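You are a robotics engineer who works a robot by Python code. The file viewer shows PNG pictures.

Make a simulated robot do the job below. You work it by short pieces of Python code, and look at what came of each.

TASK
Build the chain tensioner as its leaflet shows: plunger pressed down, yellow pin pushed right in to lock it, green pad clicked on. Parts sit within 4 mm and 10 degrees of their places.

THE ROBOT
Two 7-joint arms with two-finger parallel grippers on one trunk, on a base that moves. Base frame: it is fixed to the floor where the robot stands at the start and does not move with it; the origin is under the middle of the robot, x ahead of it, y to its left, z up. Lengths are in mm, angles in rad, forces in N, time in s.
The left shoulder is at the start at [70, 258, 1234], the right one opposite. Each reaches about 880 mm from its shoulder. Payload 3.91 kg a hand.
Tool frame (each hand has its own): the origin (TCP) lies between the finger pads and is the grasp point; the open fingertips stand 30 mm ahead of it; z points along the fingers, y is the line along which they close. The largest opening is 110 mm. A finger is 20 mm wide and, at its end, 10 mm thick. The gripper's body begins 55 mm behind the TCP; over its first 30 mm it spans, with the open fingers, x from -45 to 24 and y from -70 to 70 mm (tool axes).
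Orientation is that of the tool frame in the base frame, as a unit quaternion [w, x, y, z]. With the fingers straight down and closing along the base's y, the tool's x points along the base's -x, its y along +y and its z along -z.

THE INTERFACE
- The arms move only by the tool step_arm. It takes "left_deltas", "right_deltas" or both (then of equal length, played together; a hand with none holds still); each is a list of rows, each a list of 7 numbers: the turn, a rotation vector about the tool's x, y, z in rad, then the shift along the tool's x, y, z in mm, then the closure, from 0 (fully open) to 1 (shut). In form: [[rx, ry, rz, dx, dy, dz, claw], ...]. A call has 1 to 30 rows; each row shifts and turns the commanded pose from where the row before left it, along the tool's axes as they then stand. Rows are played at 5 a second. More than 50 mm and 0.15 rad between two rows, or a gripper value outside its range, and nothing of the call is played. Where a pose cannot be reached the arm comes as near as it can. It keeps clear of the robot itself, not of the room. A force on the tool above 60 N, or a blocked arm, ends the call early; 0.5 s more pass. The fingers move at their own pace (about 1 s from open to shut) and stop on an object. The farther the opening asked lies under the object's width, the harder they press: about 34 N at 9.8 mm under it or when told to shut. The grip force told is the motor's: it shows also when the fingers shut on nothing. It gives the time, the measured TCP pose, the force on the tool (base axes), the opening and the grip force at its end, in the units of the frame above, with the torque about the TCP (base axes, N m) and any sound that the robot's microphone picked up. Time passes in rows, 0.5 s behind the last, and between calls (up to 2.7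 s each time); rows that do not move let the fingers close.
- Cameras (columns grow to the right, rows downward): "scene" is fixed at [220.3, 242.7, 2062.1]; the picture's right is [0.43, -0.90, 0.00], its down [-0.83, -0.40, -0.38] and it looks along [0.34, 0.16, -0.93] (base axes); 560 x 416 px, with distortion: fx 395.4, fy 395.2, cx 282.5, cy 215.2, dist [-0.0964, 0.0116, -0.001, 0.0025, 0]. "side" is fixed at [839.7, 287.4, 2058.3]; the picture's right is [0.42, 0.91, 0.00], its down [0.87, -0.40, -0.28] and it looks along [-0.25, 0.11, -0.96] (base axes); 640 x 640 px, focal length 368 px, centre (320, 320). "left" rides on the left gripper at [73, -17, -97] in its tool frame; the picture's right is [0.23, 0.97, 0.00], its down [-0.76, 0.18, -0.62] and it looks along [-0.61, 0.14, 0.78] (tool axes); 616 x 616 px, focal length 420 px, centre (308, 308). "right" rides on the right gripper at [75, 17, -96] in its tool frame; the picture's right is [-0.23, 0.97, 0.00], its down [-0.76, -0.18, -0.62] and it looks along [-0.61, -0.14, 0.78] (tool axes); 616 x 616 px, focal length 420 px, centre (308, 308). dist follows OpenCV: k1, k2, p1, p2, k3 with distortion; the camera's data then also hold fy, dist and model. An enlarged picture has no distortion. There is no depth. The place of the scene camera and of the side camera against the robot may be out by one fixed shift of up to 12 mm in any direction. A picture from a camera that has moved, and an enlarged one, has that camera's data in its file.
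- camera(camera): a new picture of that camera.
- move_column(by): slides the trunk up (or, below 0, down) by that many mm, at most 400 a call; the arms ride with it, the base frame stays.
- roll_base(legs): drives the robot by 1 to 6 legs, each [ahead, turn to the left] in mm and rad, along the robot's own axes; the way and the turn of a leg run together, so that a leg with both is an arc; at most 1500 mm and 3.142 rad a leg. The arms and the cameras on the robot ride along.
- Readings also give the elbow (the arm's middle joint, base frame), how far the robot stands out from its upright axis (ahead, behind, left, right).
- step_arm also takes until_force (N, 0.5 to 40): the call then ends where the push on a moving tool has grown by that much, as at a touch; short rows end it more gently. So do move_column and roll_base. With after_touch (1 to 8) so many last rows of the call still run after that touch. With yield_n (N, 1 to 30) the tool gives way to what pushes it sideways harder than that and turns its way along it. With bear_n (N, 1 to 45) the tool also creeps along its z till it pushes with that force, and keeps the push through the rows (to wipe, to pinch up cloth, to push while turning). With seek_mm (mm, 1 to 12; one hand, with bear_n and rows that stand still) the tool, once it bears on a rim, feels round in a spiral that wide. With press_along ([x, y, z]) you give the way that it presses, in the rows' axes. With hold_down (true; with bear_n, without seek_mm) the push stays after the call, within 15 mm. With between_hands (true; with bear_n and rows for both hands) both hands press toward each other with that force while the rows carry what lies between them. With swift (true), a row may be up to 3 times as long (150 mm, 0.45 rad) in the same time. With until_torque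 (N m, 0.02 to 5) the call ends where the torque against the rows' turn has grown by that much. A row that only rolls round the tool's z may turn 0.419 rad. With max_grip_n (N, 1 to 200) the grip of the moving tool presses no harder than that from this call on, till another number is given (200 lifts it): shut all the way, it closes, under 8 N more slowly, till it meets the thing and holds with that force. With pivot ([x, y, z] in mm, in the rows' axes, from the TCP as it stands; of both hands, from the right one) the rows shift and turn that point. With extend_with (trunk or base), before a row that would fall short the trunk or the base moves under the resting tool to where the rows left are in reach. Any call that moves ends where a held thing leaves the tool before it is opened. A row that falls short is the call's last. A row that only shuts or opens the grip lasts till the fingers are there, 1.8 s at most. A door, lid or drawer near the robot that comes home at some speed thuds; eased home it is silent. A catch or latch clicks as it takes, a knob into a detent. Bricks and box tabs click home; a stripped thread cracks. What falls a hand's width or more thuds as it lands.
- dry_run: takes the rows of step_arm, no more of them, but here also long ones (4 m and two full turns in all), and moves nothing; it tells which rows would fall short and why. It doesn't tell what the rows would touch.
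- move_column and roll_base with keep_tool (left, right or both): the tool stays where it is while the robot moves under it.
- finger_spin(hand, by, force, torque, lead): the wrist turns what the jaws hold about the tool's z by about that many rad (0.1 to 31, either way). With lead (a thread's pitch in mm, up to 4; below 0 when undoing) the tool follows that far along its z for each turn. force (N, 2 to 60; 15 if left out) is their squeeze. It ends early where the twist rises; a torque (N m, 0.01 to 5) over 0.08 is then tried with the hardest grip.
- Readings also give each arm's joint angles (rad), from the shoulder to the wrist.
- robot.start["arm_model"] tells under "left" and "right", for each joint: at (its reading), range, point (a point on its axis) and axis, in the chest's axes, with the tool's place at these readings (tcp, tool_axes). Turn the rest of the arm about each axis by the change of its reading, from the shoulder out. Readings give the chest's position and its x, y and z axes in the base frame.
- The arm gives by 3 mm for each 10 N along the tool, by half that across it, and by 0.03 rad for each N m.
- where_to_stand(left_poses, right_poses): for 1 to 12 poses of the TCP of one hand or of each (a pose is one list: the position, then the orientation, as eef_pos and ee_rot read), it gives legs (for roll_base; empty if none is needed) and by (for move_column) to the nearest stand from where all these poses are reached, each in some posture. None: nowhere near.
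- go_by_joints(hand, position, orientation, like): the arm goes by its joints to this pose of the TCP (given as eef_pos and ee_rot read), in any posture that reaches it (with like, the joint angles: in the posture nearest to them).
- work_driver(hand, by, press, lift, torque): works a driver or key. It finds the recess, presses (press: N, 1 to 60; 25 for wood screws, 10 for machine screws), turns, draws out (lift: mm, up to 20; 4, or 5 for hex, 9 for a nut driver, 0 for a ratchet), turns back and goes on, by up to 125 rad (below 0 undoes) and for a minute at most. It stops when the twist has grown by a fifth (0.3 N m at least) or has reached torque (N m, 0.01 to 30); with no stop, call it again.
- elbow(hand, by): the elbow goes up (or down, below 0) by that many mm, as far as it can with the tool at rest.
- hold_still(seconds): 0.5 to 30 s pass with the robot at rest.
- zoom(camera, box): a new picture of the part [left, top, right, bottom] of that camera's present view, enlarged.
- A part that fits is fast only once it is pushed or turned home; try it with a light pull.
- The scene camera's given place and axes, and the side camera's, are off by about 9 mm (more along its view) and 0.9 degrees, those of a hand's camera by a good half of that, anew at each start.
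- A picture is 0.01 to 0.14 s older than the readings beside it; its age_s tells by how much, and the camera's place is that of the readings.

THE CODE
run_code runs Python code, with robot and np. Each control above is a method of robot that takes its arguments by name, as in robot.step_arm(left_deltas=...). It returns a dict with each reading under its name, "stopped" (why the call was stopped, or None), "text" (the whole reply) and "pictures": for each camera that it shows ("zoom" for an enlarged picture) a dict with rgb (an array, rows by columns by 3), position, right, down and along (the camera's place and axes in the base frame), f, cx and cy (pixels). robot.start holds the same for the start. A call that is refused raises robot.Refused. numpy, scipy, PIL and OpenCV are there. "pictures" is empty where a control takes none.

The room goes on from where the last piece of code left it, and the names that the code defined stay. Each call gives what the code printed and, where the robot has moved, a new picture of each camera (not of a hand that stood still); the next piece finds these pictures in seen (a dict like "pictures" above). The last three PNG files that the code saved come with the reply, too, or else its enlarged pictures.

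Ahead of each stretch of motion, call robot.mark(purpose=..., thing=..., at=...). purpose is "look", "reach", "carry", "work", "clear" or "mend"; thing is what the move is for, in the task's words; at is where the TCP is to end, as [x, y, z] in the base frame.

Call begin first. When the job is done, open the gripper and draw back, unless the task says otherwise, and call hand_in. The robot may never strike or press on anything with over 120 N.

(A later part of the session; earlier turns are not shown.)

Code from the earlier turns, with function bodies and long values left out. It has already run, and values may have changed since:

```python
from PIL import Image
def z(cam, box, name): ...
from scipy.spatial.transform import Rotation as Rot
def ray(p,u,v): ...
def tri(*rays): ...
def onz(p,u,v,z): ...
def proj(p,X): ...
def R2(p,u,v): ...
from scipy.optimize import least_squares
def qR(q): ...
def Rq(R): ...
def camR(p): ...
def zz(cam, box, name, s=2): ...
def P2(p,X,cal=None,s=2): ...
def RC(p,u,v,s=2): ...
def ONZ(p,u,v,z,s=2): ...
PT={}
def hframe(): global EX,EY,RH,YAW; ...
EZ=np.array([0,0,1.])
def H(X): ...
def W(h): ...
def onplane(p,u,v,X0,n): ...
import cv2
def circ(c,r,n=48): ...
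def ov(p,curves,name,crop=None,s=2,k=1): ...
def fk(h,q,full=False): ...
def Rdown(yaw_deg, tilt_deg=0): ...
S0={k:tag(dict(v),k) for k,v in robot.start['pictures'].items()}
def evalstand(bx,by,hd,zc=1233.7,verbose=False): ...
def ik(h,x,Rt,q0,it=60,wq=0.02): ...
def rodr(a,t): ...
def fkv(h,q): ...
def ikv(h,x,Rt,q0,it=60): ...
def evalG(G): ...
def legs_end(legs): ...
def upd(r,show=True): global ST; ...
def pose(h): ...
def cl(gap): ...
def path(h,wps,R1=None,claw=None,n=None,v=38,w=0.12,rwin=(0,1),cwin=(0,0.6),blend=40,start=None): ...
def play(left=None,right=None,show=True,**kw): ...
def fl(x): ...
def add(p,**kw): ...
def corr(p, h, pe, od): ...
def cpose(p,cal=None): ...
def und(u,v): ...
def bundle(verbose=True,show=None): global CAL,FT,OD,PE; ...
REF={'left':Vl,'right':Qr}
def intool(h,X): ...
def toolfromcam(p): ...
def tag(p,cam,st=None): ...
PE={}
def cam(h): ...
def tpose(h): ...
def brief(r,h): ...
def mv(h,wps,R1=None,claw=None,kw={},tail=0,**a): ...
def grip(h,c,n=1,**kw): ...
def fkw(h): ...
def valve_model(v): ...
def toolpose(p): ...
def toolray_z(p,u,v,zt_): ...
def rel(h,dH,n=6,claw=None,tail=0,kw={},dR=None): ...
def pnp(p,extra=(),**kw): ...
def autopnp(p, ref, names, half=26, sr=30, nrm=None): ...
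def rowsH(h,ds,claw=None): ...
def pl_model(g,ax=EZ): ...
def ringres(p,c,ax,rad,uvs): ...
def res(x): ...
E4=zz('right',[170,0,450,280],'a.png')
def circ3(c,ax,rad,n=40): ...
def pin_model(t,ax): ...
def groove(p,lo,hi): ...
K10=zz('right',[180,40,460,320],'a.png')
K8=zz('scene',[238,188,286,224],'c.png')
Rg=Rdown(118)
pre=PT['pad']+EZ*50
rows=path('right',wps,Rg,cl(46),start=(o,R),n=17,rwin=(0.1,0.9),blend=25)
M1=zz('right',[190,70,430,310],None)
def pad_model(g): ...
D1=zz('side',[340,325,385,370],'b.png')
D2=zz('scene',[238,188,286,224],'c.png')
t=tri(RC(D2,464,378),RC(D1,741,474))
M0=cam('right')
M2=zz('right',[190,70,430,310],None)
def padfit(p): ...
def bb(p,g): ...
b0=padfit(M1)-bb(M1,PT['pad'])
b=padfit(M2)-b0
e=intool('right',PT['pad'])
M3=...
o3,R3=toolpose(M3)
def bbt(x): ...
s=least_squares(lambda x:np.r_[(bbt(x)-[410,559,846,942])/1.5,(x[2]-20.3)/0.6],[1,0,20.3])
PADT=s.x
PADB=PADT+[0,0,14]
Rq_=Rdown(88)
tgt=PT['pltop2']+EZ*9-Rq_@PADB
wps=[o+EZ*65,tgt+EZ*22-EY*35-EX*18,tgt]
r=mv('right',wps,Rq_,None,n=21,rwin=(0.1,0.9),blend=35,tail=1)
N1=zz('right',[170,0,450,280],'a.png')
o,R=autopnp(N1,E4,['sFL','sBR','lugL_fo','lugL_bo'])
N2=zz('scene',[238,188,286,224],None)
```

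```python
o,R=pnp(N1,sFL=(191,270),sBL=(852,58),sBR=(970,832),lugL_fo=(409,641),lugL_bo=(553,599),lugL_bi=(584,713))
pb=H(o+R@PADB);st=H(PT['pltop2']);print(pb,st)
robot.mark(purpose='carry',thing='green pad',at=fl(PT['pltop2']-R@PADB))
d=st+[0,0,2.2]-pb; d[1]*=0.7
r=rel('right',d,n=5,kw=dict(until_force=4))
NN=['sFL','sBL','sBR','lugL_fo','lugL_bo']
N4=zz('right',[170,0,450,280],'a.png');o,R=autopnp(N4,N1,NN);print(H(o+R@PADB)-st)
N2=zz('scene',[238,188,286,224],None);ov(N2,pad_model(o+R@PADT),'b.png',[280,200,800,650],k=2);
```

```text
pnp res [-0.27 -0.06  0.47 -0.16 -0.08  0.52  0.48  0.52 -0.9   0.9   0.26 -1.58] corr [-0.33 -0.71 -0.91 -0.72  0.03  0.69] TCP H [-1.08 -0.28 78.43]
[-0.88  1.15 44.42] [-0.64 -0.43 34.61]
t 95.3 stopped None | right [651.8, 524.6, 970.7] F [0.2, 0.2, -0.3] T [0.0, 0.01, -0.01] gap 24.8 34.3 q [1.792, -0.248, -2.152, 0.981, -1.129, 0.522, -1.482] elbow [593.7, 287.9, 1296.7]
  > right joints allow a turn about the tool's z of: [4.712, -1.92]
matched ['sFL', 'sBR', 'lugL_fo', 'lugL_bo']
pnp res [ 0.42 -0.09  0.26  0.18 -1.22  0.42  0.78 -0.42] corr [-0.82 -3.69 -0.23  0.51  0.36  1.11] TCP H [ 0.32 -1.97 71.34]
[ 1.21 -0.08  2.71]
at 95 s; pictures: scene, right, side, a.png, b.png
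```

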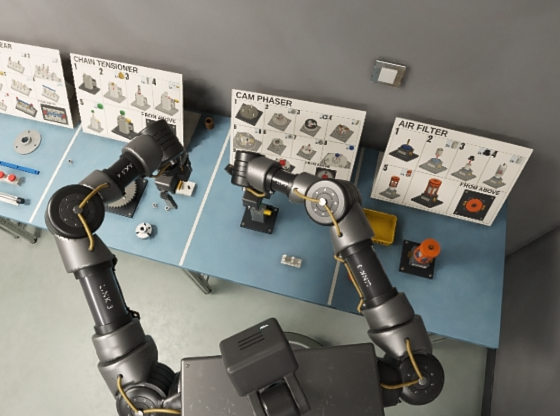

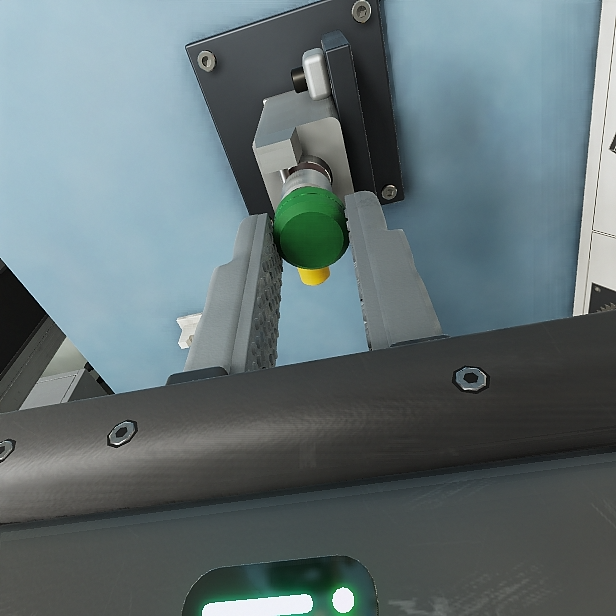

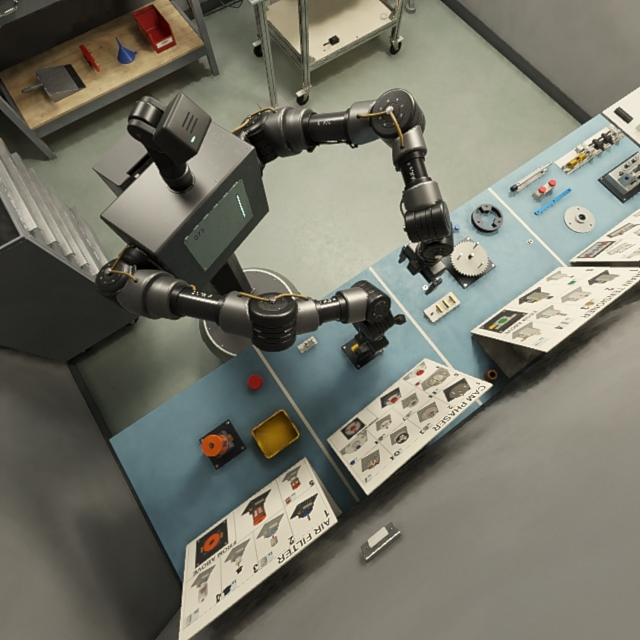

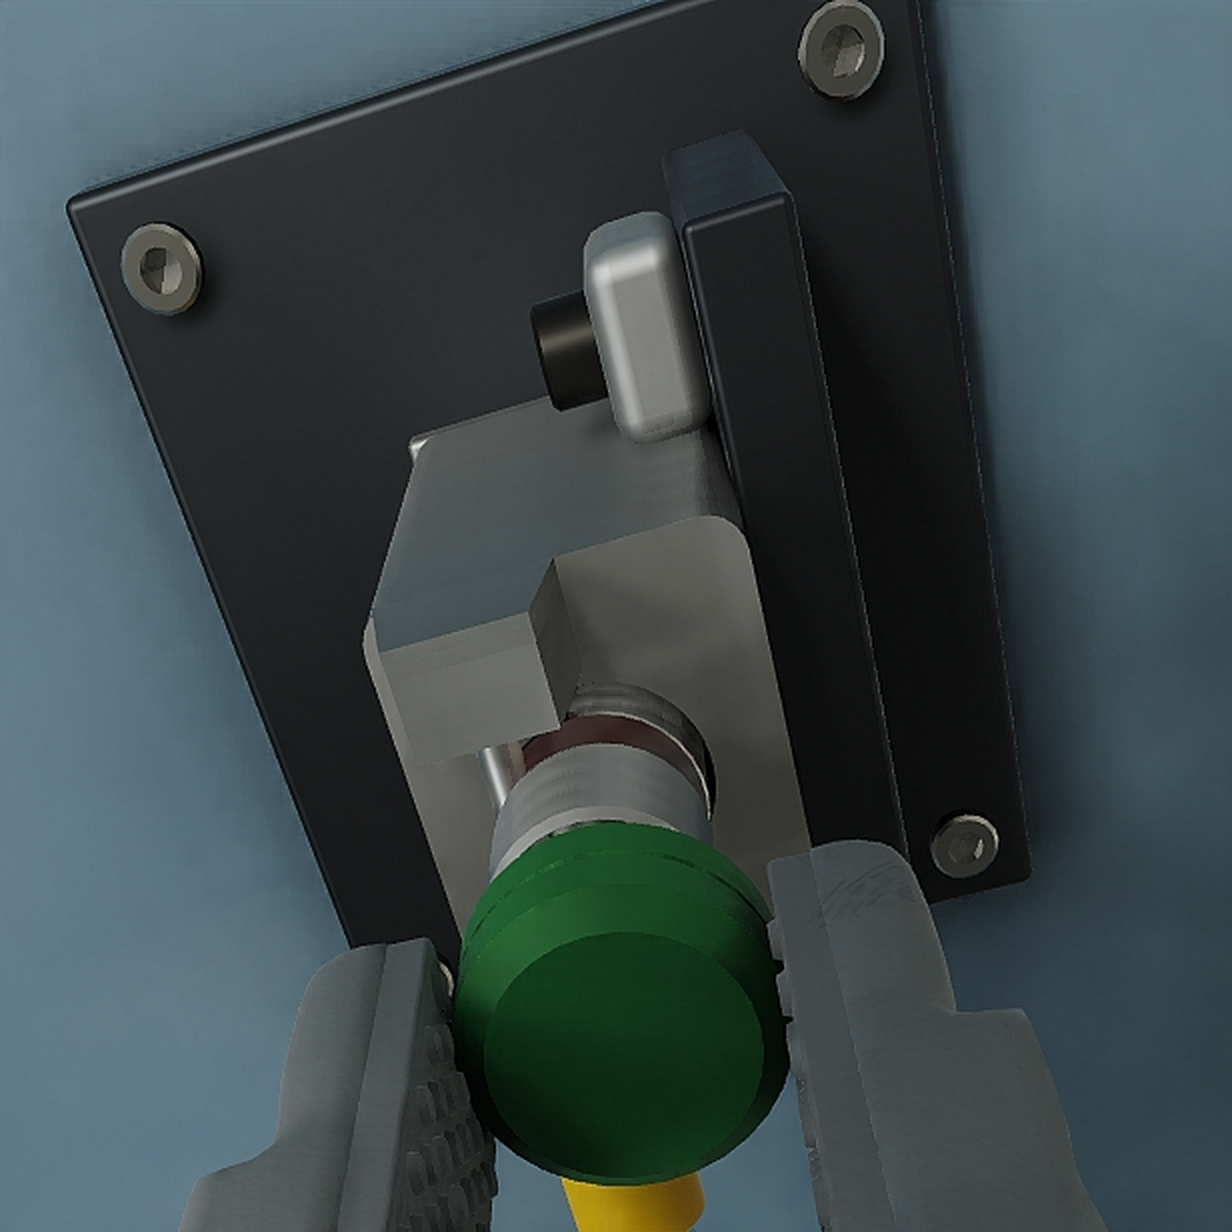

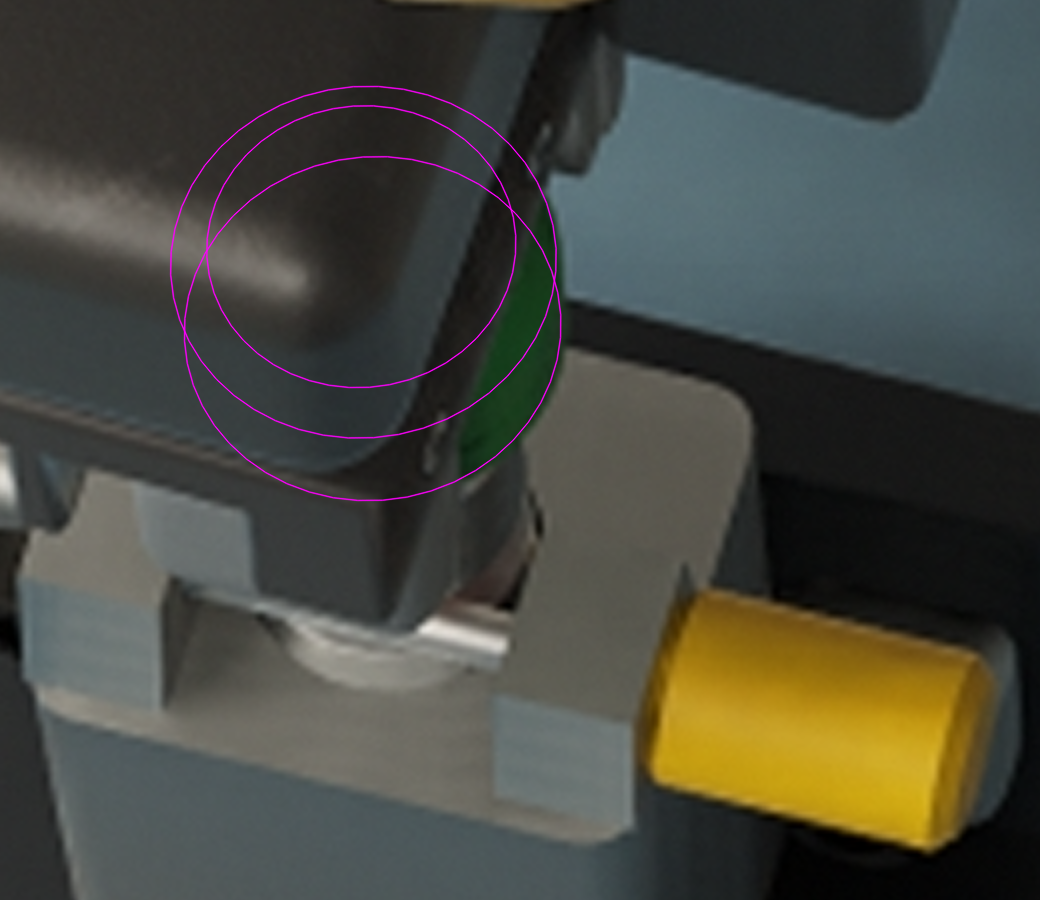

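```python
robot.mark(purpose='work',thing='green pad',at=fl(PT['pltop2']-EZ*6-R@PADB))
r=play(right=rowsH('right',[[-0.5,0.15,-0.3],[-0.5,0.15,-0.6],[0,0,-0.9],[0,0,-1],[0,0,-1],[0,0,-1.2],[0,0,-1.2],[0,0,-1.2],[0,0,-1],[0,0,-0.6]]),show=False,until_force=7);brief(r,'right')
N5=zz('right',[170,0,450,280],'a.png');o,R=autopnp(N5,N4,NN);print(H(o+R@PADB)-st)
N6=zz('left',[265,310,370,415],'c.png')
```

```text
t 97.7 stopped None | right [650.4, 525.3, 962.8] F [1.4, -0.6, 3.3] T [-0.07, 0.0, -0.01] gap 24.8 34.1 q [1.778, -0.248, -2.154, 0.986, -1.122, 0.504, -1.475] elbow [595.8, 289.6, 1289.7]
  > right joints allow a turn about the tool's z of: [4.712, -1.92]
  > heard: snap
matched ['sFL', 'sBR', 'lugL_fo', 'lugL_bo']
pnp res [ 0.32 -0.37  0.22 -0.12  0.1   0.73 -0.49 -0.38] corr [ 2.42 -2.68  0.68 -0.46  0.35  0.36] TCP H [-1.03 -2.23 63.35]
[-0.04 -0.28 -5.28]
at 98 s; pictures: scene, right, side, a.png, c.png
```

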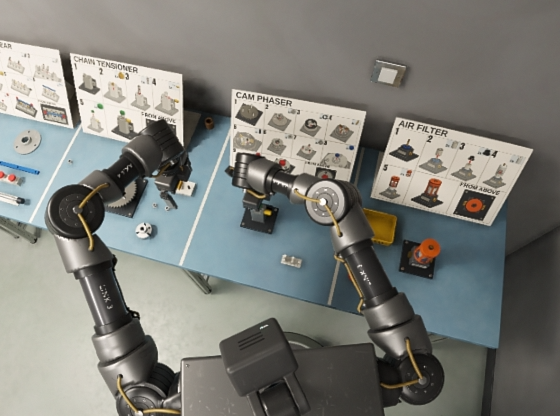

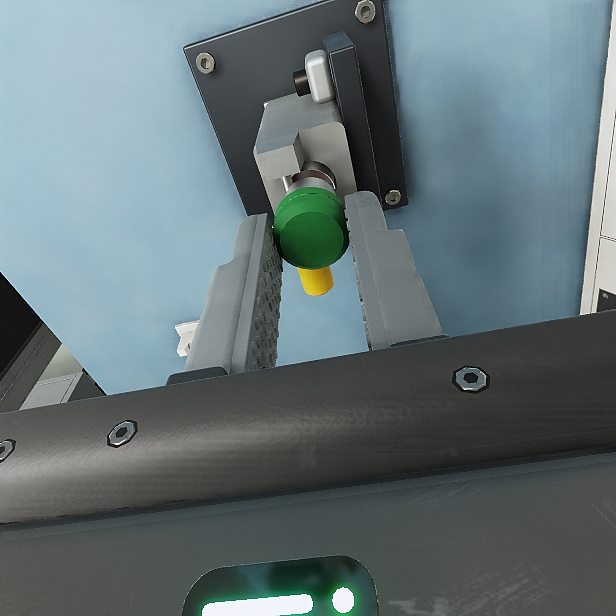

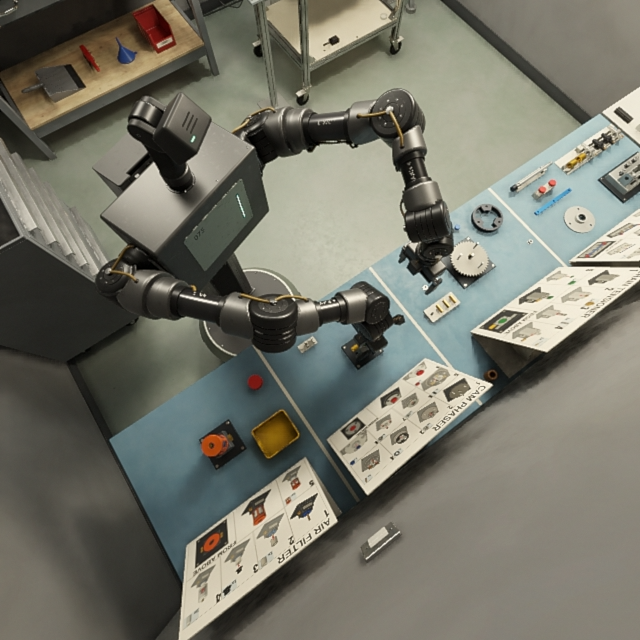

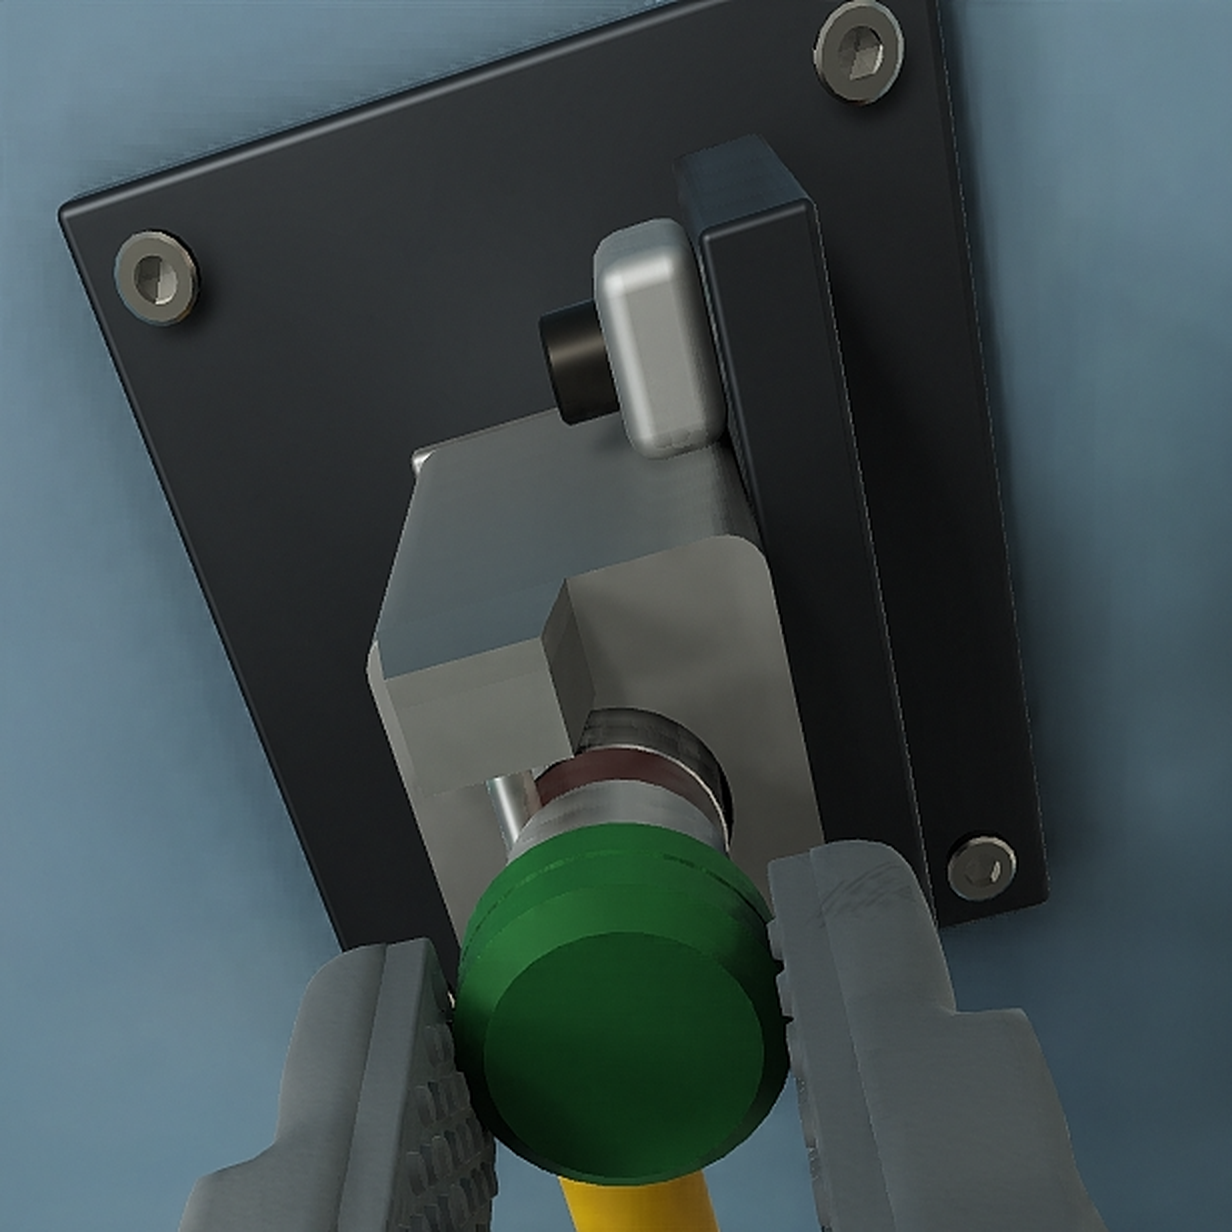

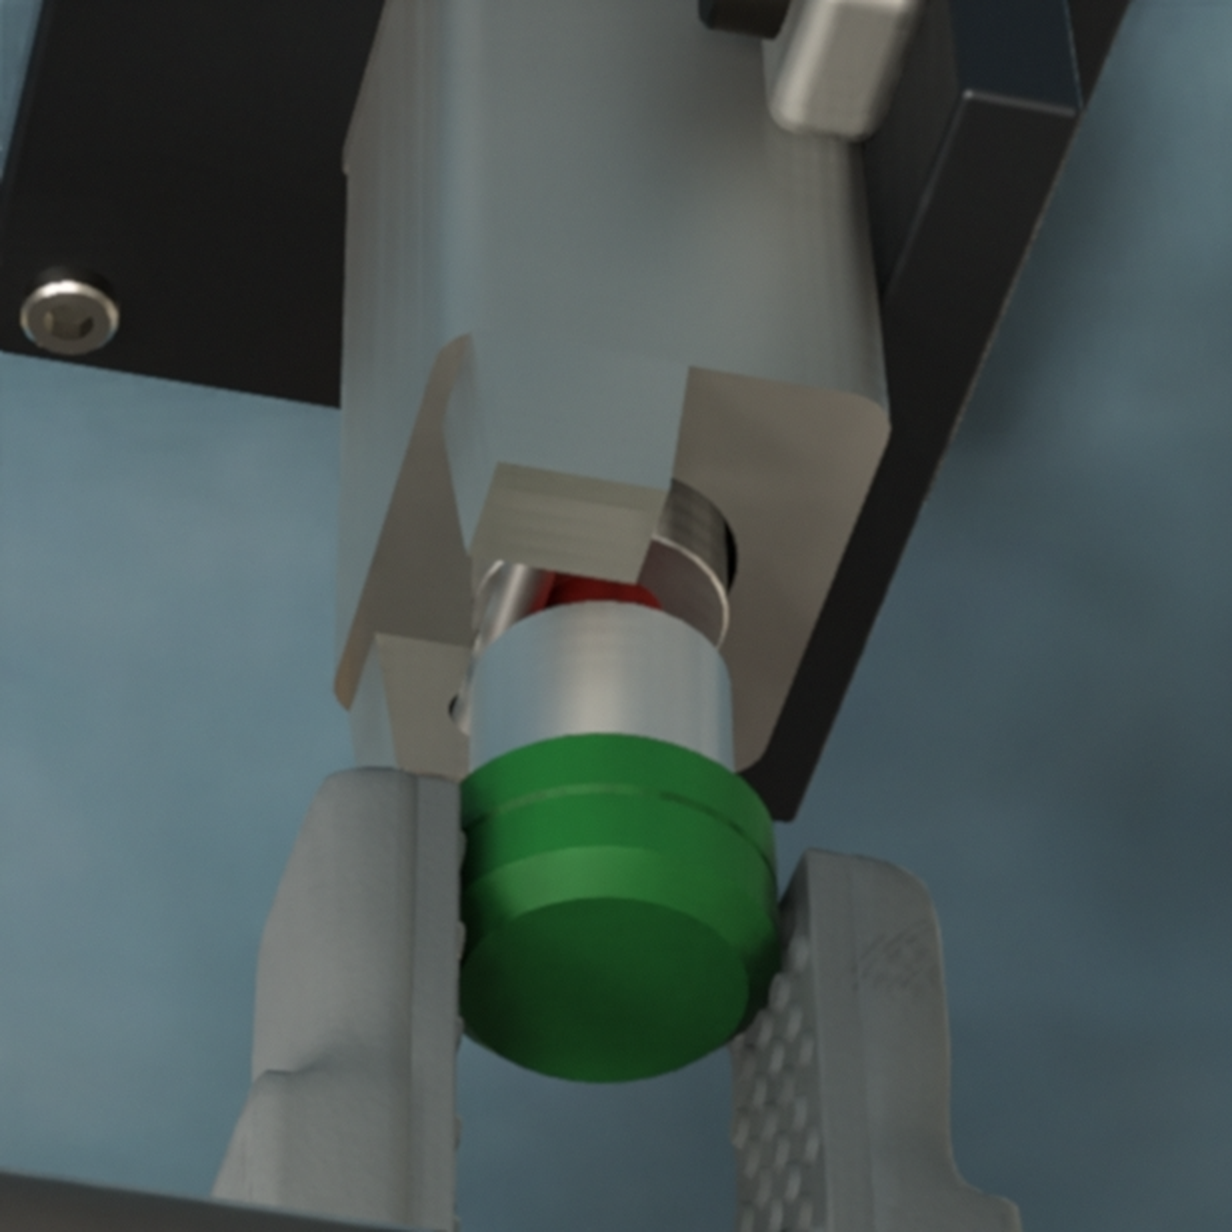

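```python
robot.mark(purpose='work',thing='green pad',at=fl(o+EZ*1))
r=play(right=rowsH('right',[[0.1,0,0.6],[0.05,0,0.6],[0,0,0.5],[0,0,0.4],[0,0,0],[0,0,0],[0,0,0]]),show=False,until_force=7.5);brief(r,'right')
print([ (k,v) for k,v in r.items() if 'mean' in k])
N7=zz('right',[170,0,450,280],'a.png');o,R=autopnp(N7,N5,NN);print(H(o+R@PADB)-st)
N8=zz('left',[265,310,370,415],'c.png')
```

```text
t 99.2 stopped None | right [650.5, 525.4, 963.2] F [0.0, -0.4, -2.2] T [-0.02, -0.05, -0.02] gap 24.8 33.8 q [1.78, -0.248, -2.154, 0.983, -1.124, 0.51, -1.477] elbow [595.8, 289.6, 1289.7]
  > right joints allow a turn about the tool's z of: [4.712, -1.92]
[('left_mean force', [0.19, 0.3, -0.02]), ('right_mean force', [0.31, 0.29, -1.52])]
matched ['sFL', 'sBR', 'lugL_fo', 'lugL_bo']
pnp res [ 0.28 -0.19  0.06 -0.11 -0.23  0.77 -0.04 -0.58] corr [ 1.42 -1.51  0.61 -0.37  0.5   0.16] TCP H [-0.81 -1.97 63.47]
[ 0.07 -0.09 -5.16]
at 99 s; pictures: scene, side, a.png, c.png
```

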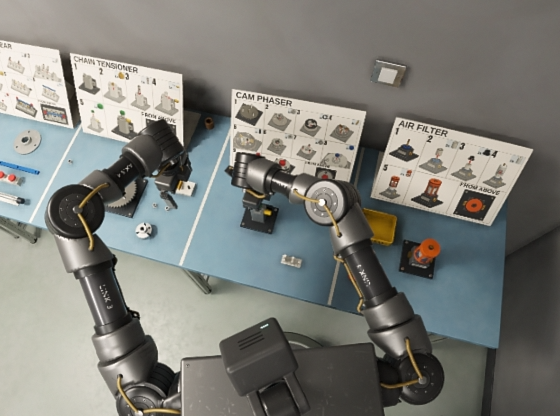

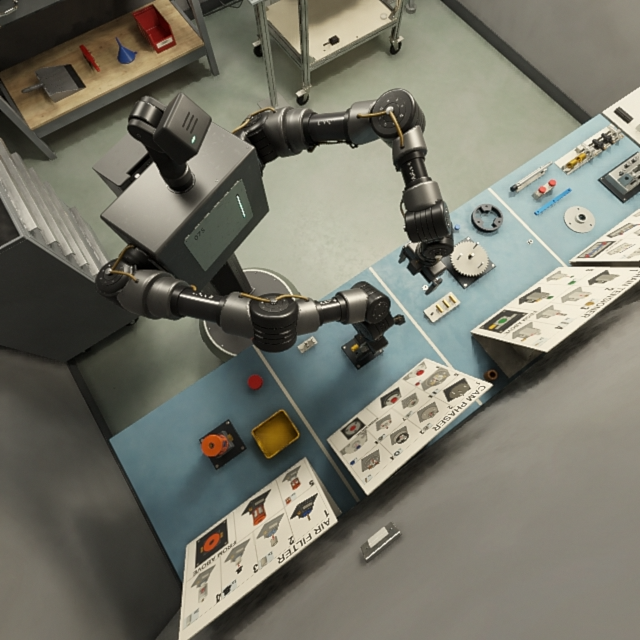

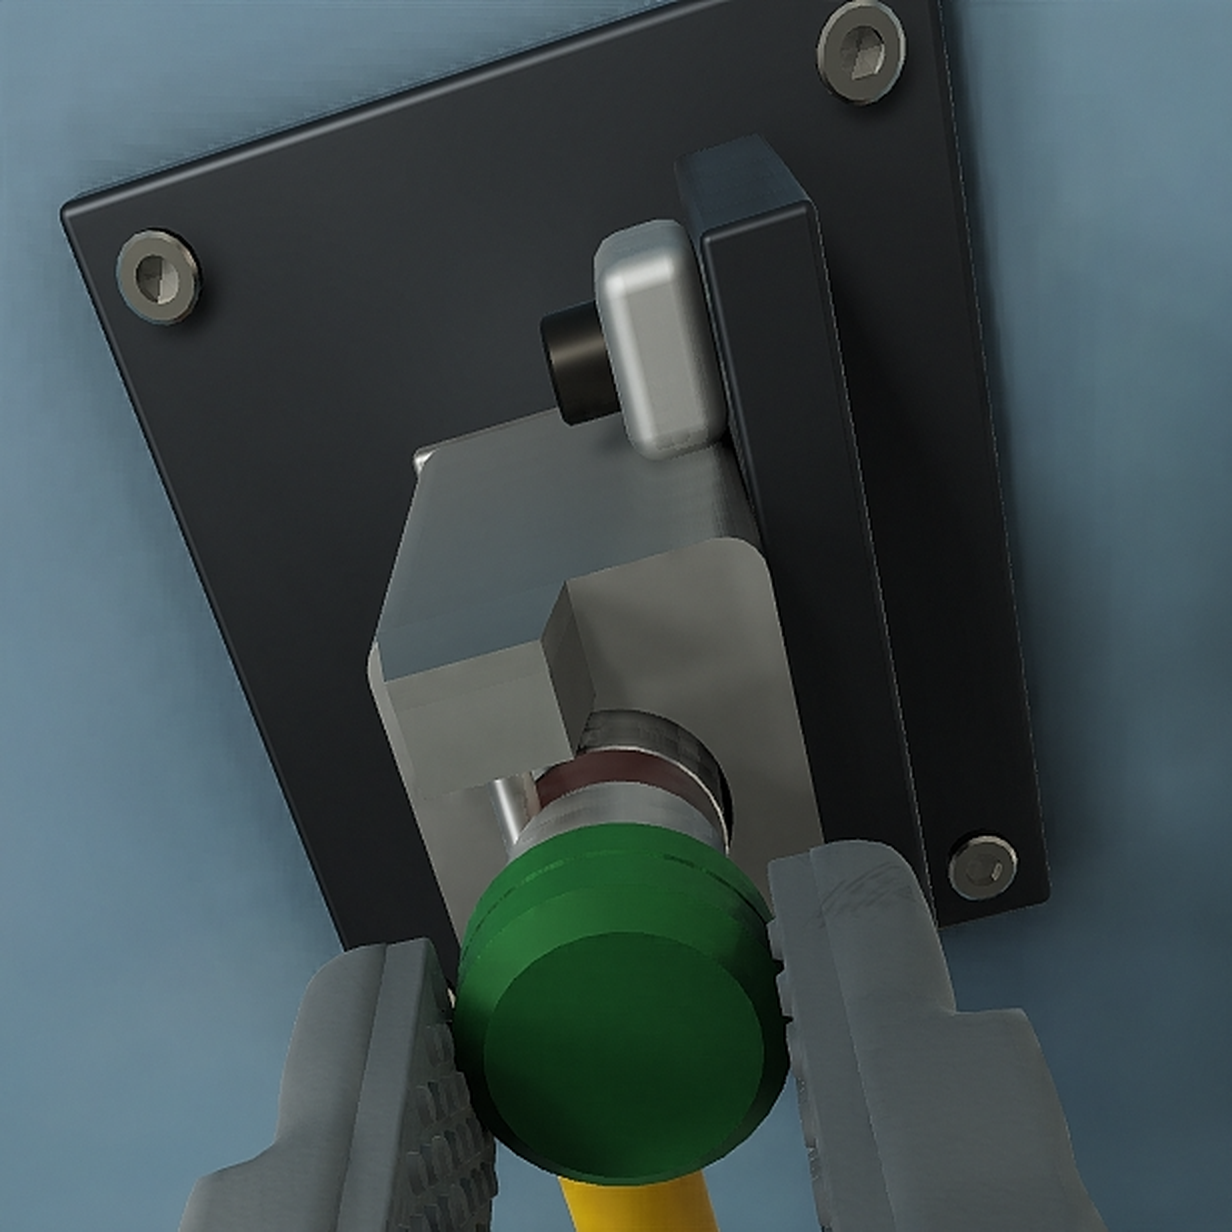

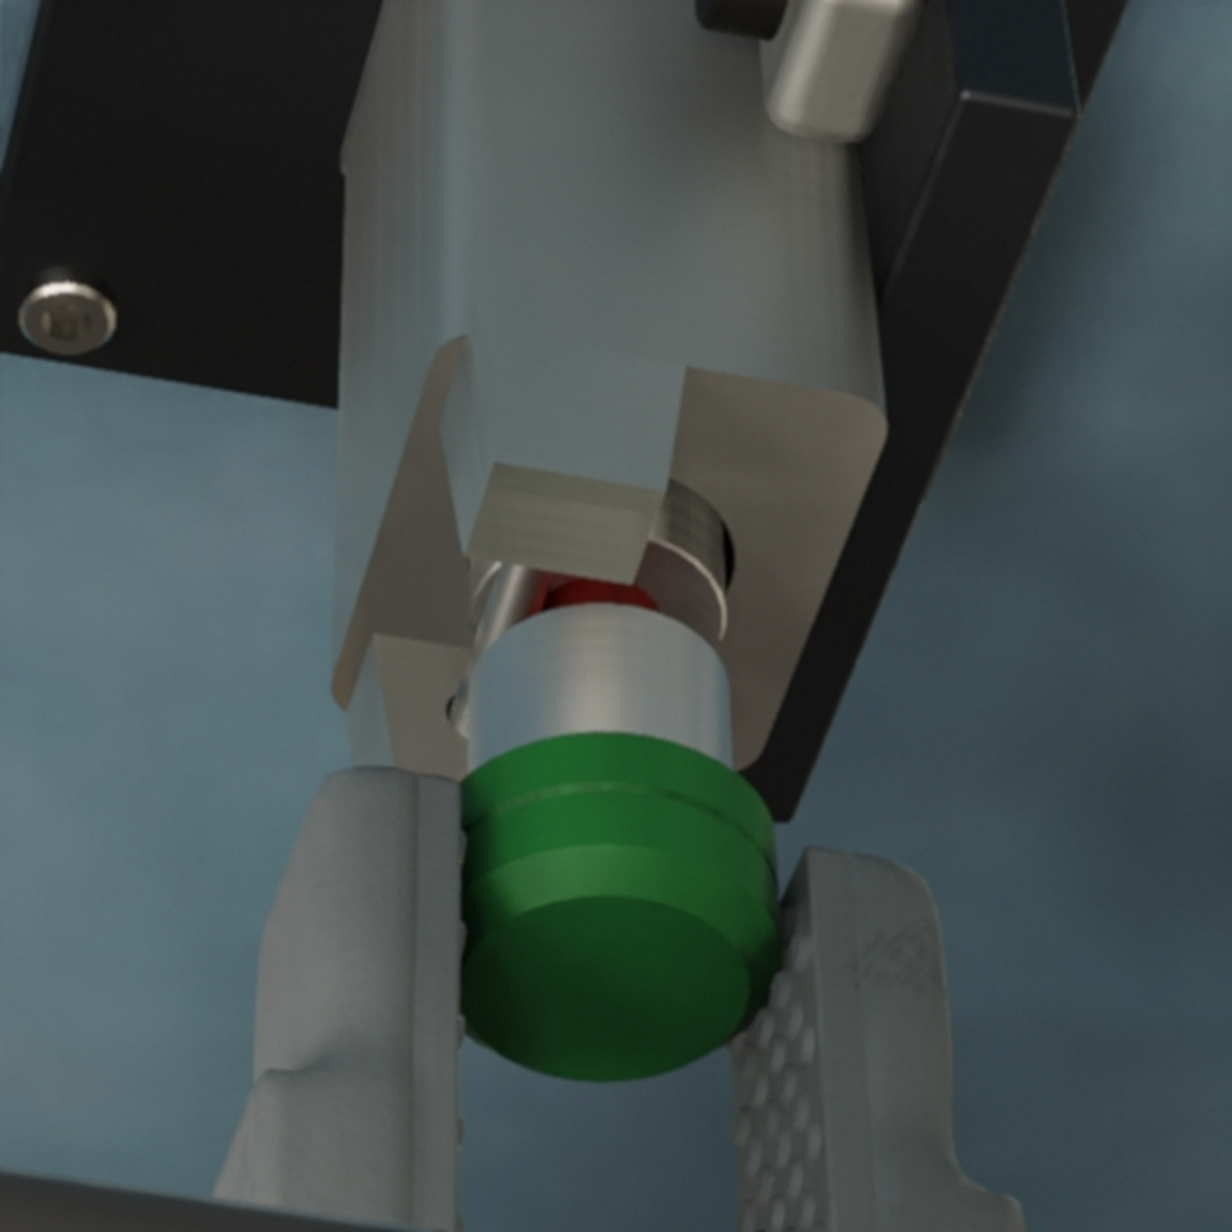

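```python
tgt=W([-70,-200,170])
robot.mark(purpose='clear',thing='green pad',at=fl(tgt))
r=grip('right',cl(44))
r=mv('right',[o+EZ*55,tgt],None,0.0,n=13,cwin=(0.1,0.9),blend=30)
Z1=zz('side',[340,325,385,370],'a.png')
Z2=zz('scene',[238,188,286,224],'b.png')
Z3=zz('left',[265,310,370,415],'c.png')
```

```text
t 99.8 stopped None | right [651.3, 524.8, 963.6] F [-0.5, 0.0, 0.0] T [-0.02, 0.0, -0.01] gap 43.9 0.0 q [1.78, -0.251, -2.155, 0.979, -1.124, 0.513, -1.478] elbow [591.8, 291.9, 1291.9]
  > right joints allow a turn about the tool's z of: [4.712, -1.92]
t 102.7 stopped None | right [620.4, 316.6, 1071.7] F [0.1, 0.0, 0.0] T [0.04, -0.02, -0.02] gap 110.1 0.0 q [2.053, 0.344, -1.897, 2.005, -1.234, 0.346, -1.121] elbow [678.2, 89.2, 1395.7]
  > right joints allow a turn about the tool's z of: [4.014, -1.92]
at 103 s; pictures: scene, right, side, a.png, b.png, c.png
```

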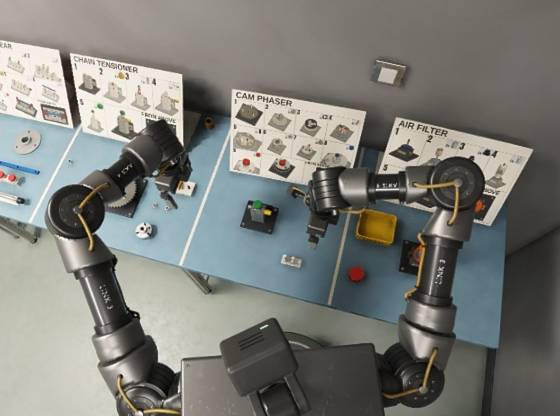

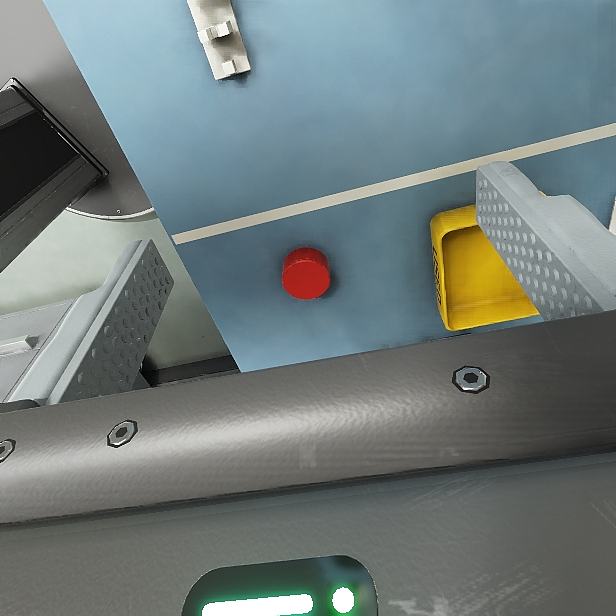

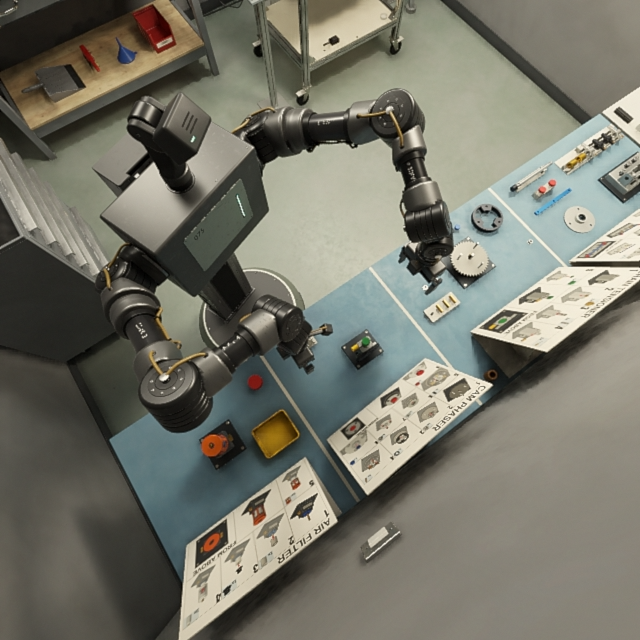

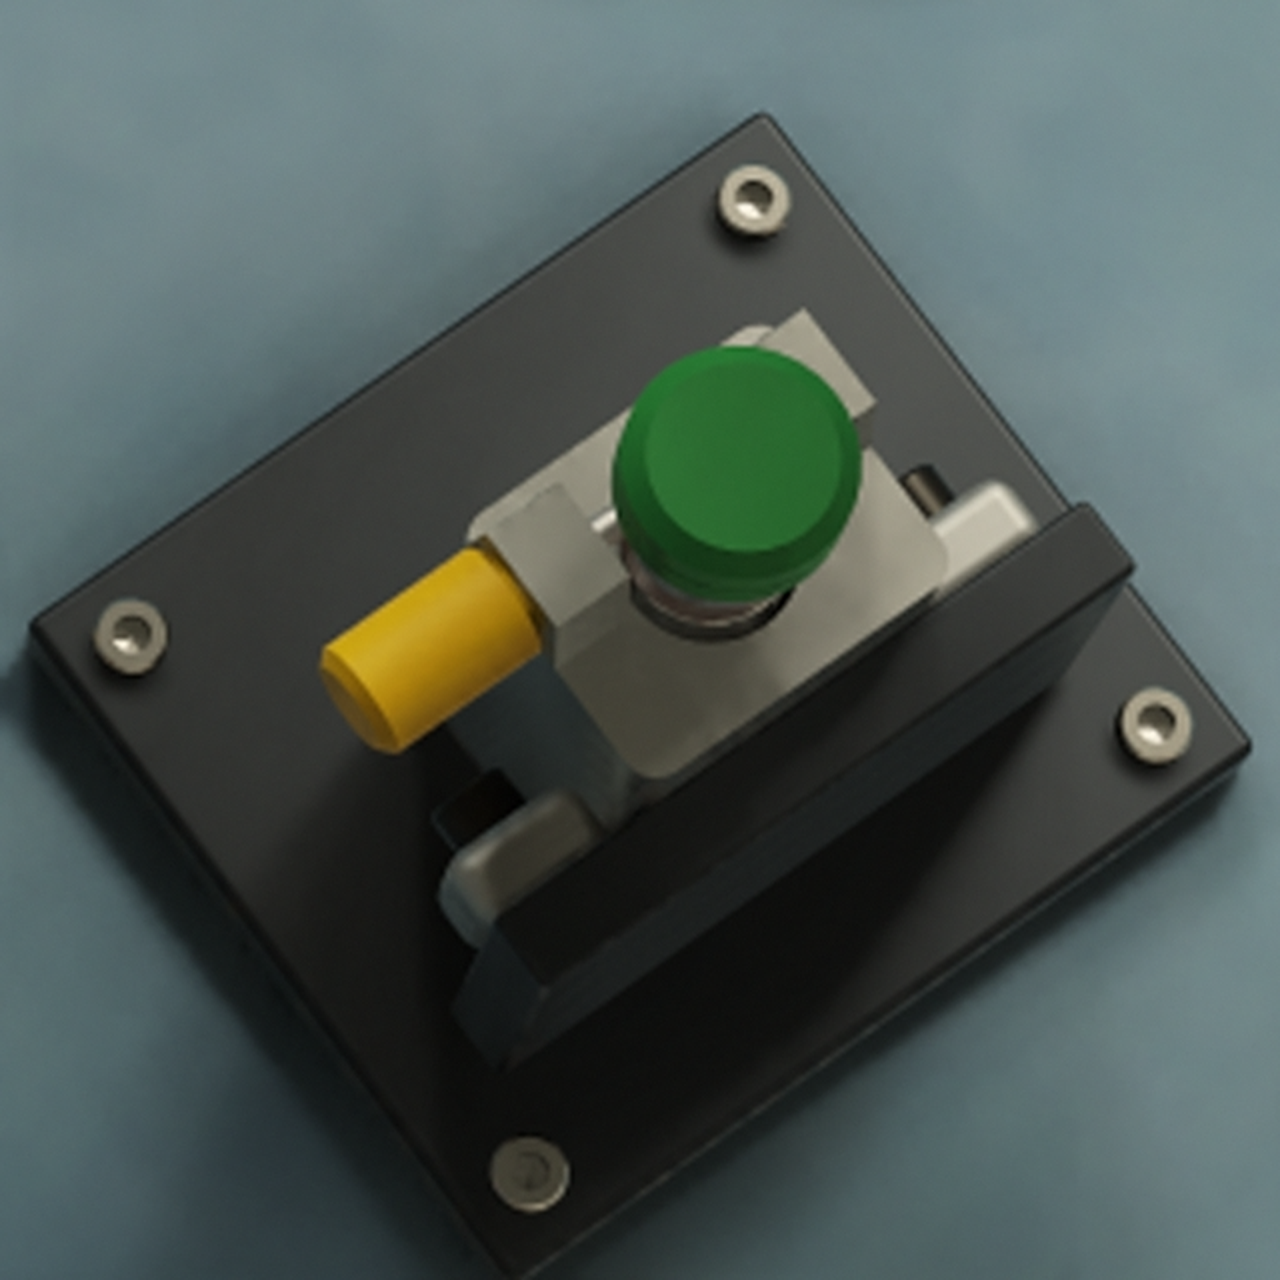

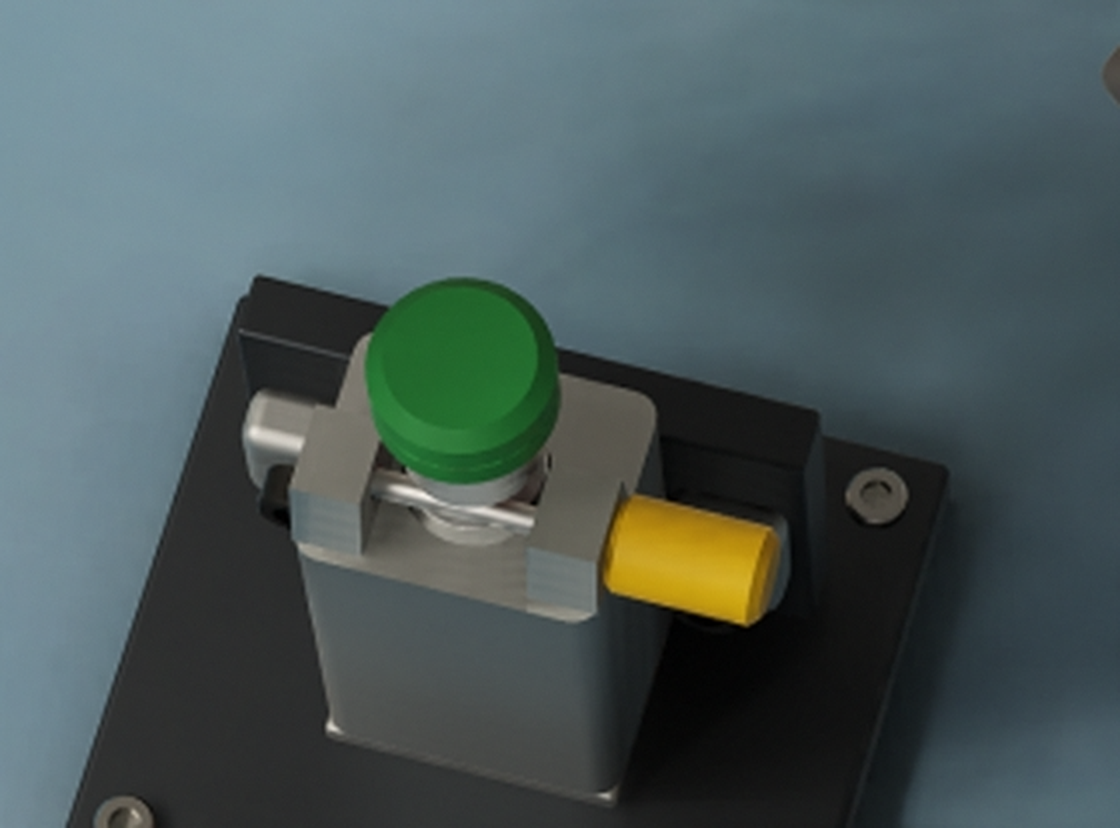

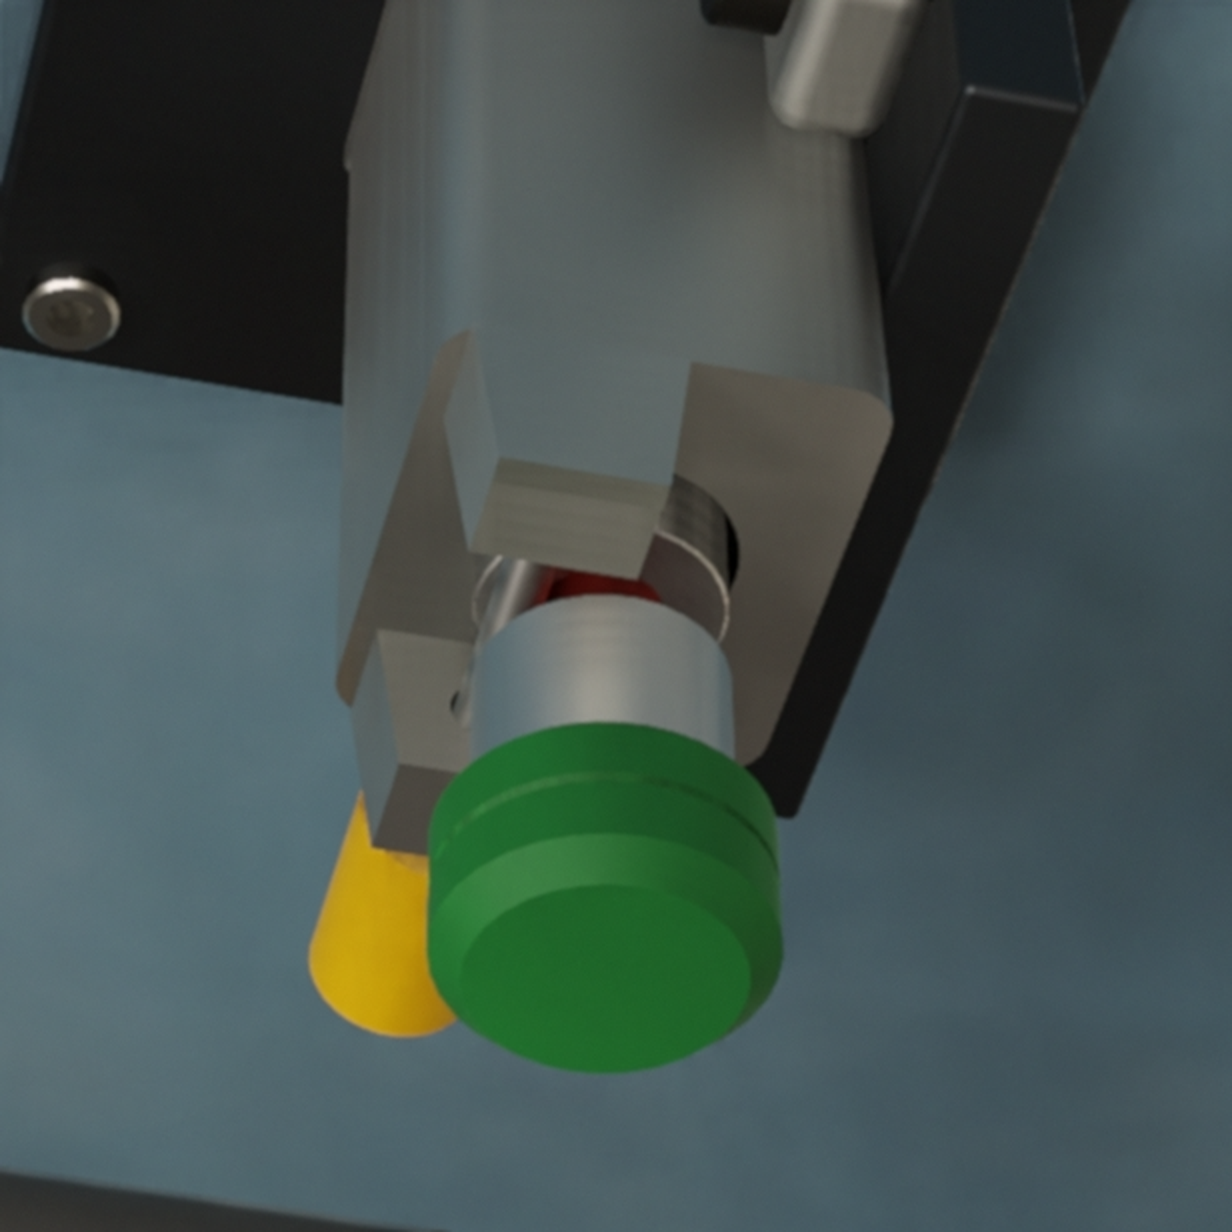

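```python
print('pad top',H(tri(RC(Z1,742,457),RC(Z2,460,356))[0]))
tip=W([-7.4,19.0,7.5])
a=ov(Z1,pin_model(tip,EY)[2:],None,[280,480,640,800],k=2);b=ov(Z2,pin_model(tip,EY)[2:],None,[480,400,840,720],k=2)
Image.fromarray(np.hstack([a,b])).save('a.png')
now=robot.camera(camera='side')['pictures']['side']['rgb']
Image.fromarray(np.hstack([S0['side']['rgb'],now])).save('b.png')
```

```text
pad top [-1.04 -0.72 43.67]
at 103 s; pictures: a.png, b.png
```

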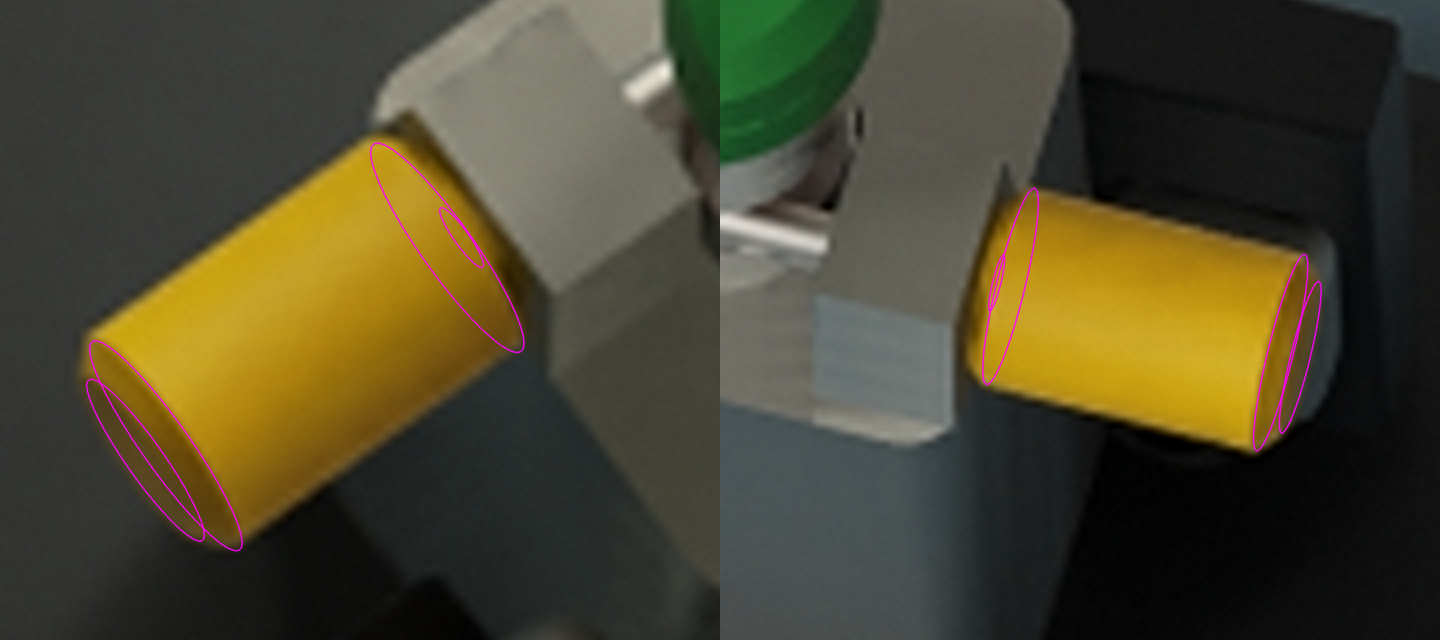

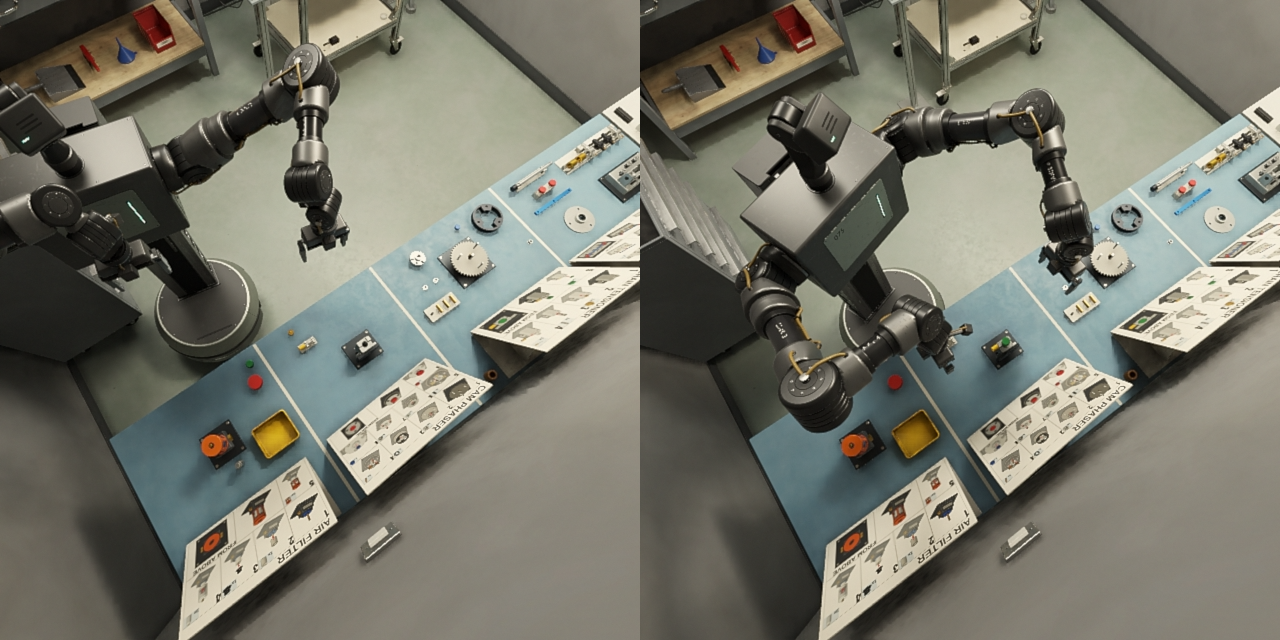

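Request:
hand_in()

```text
Handed in.
```

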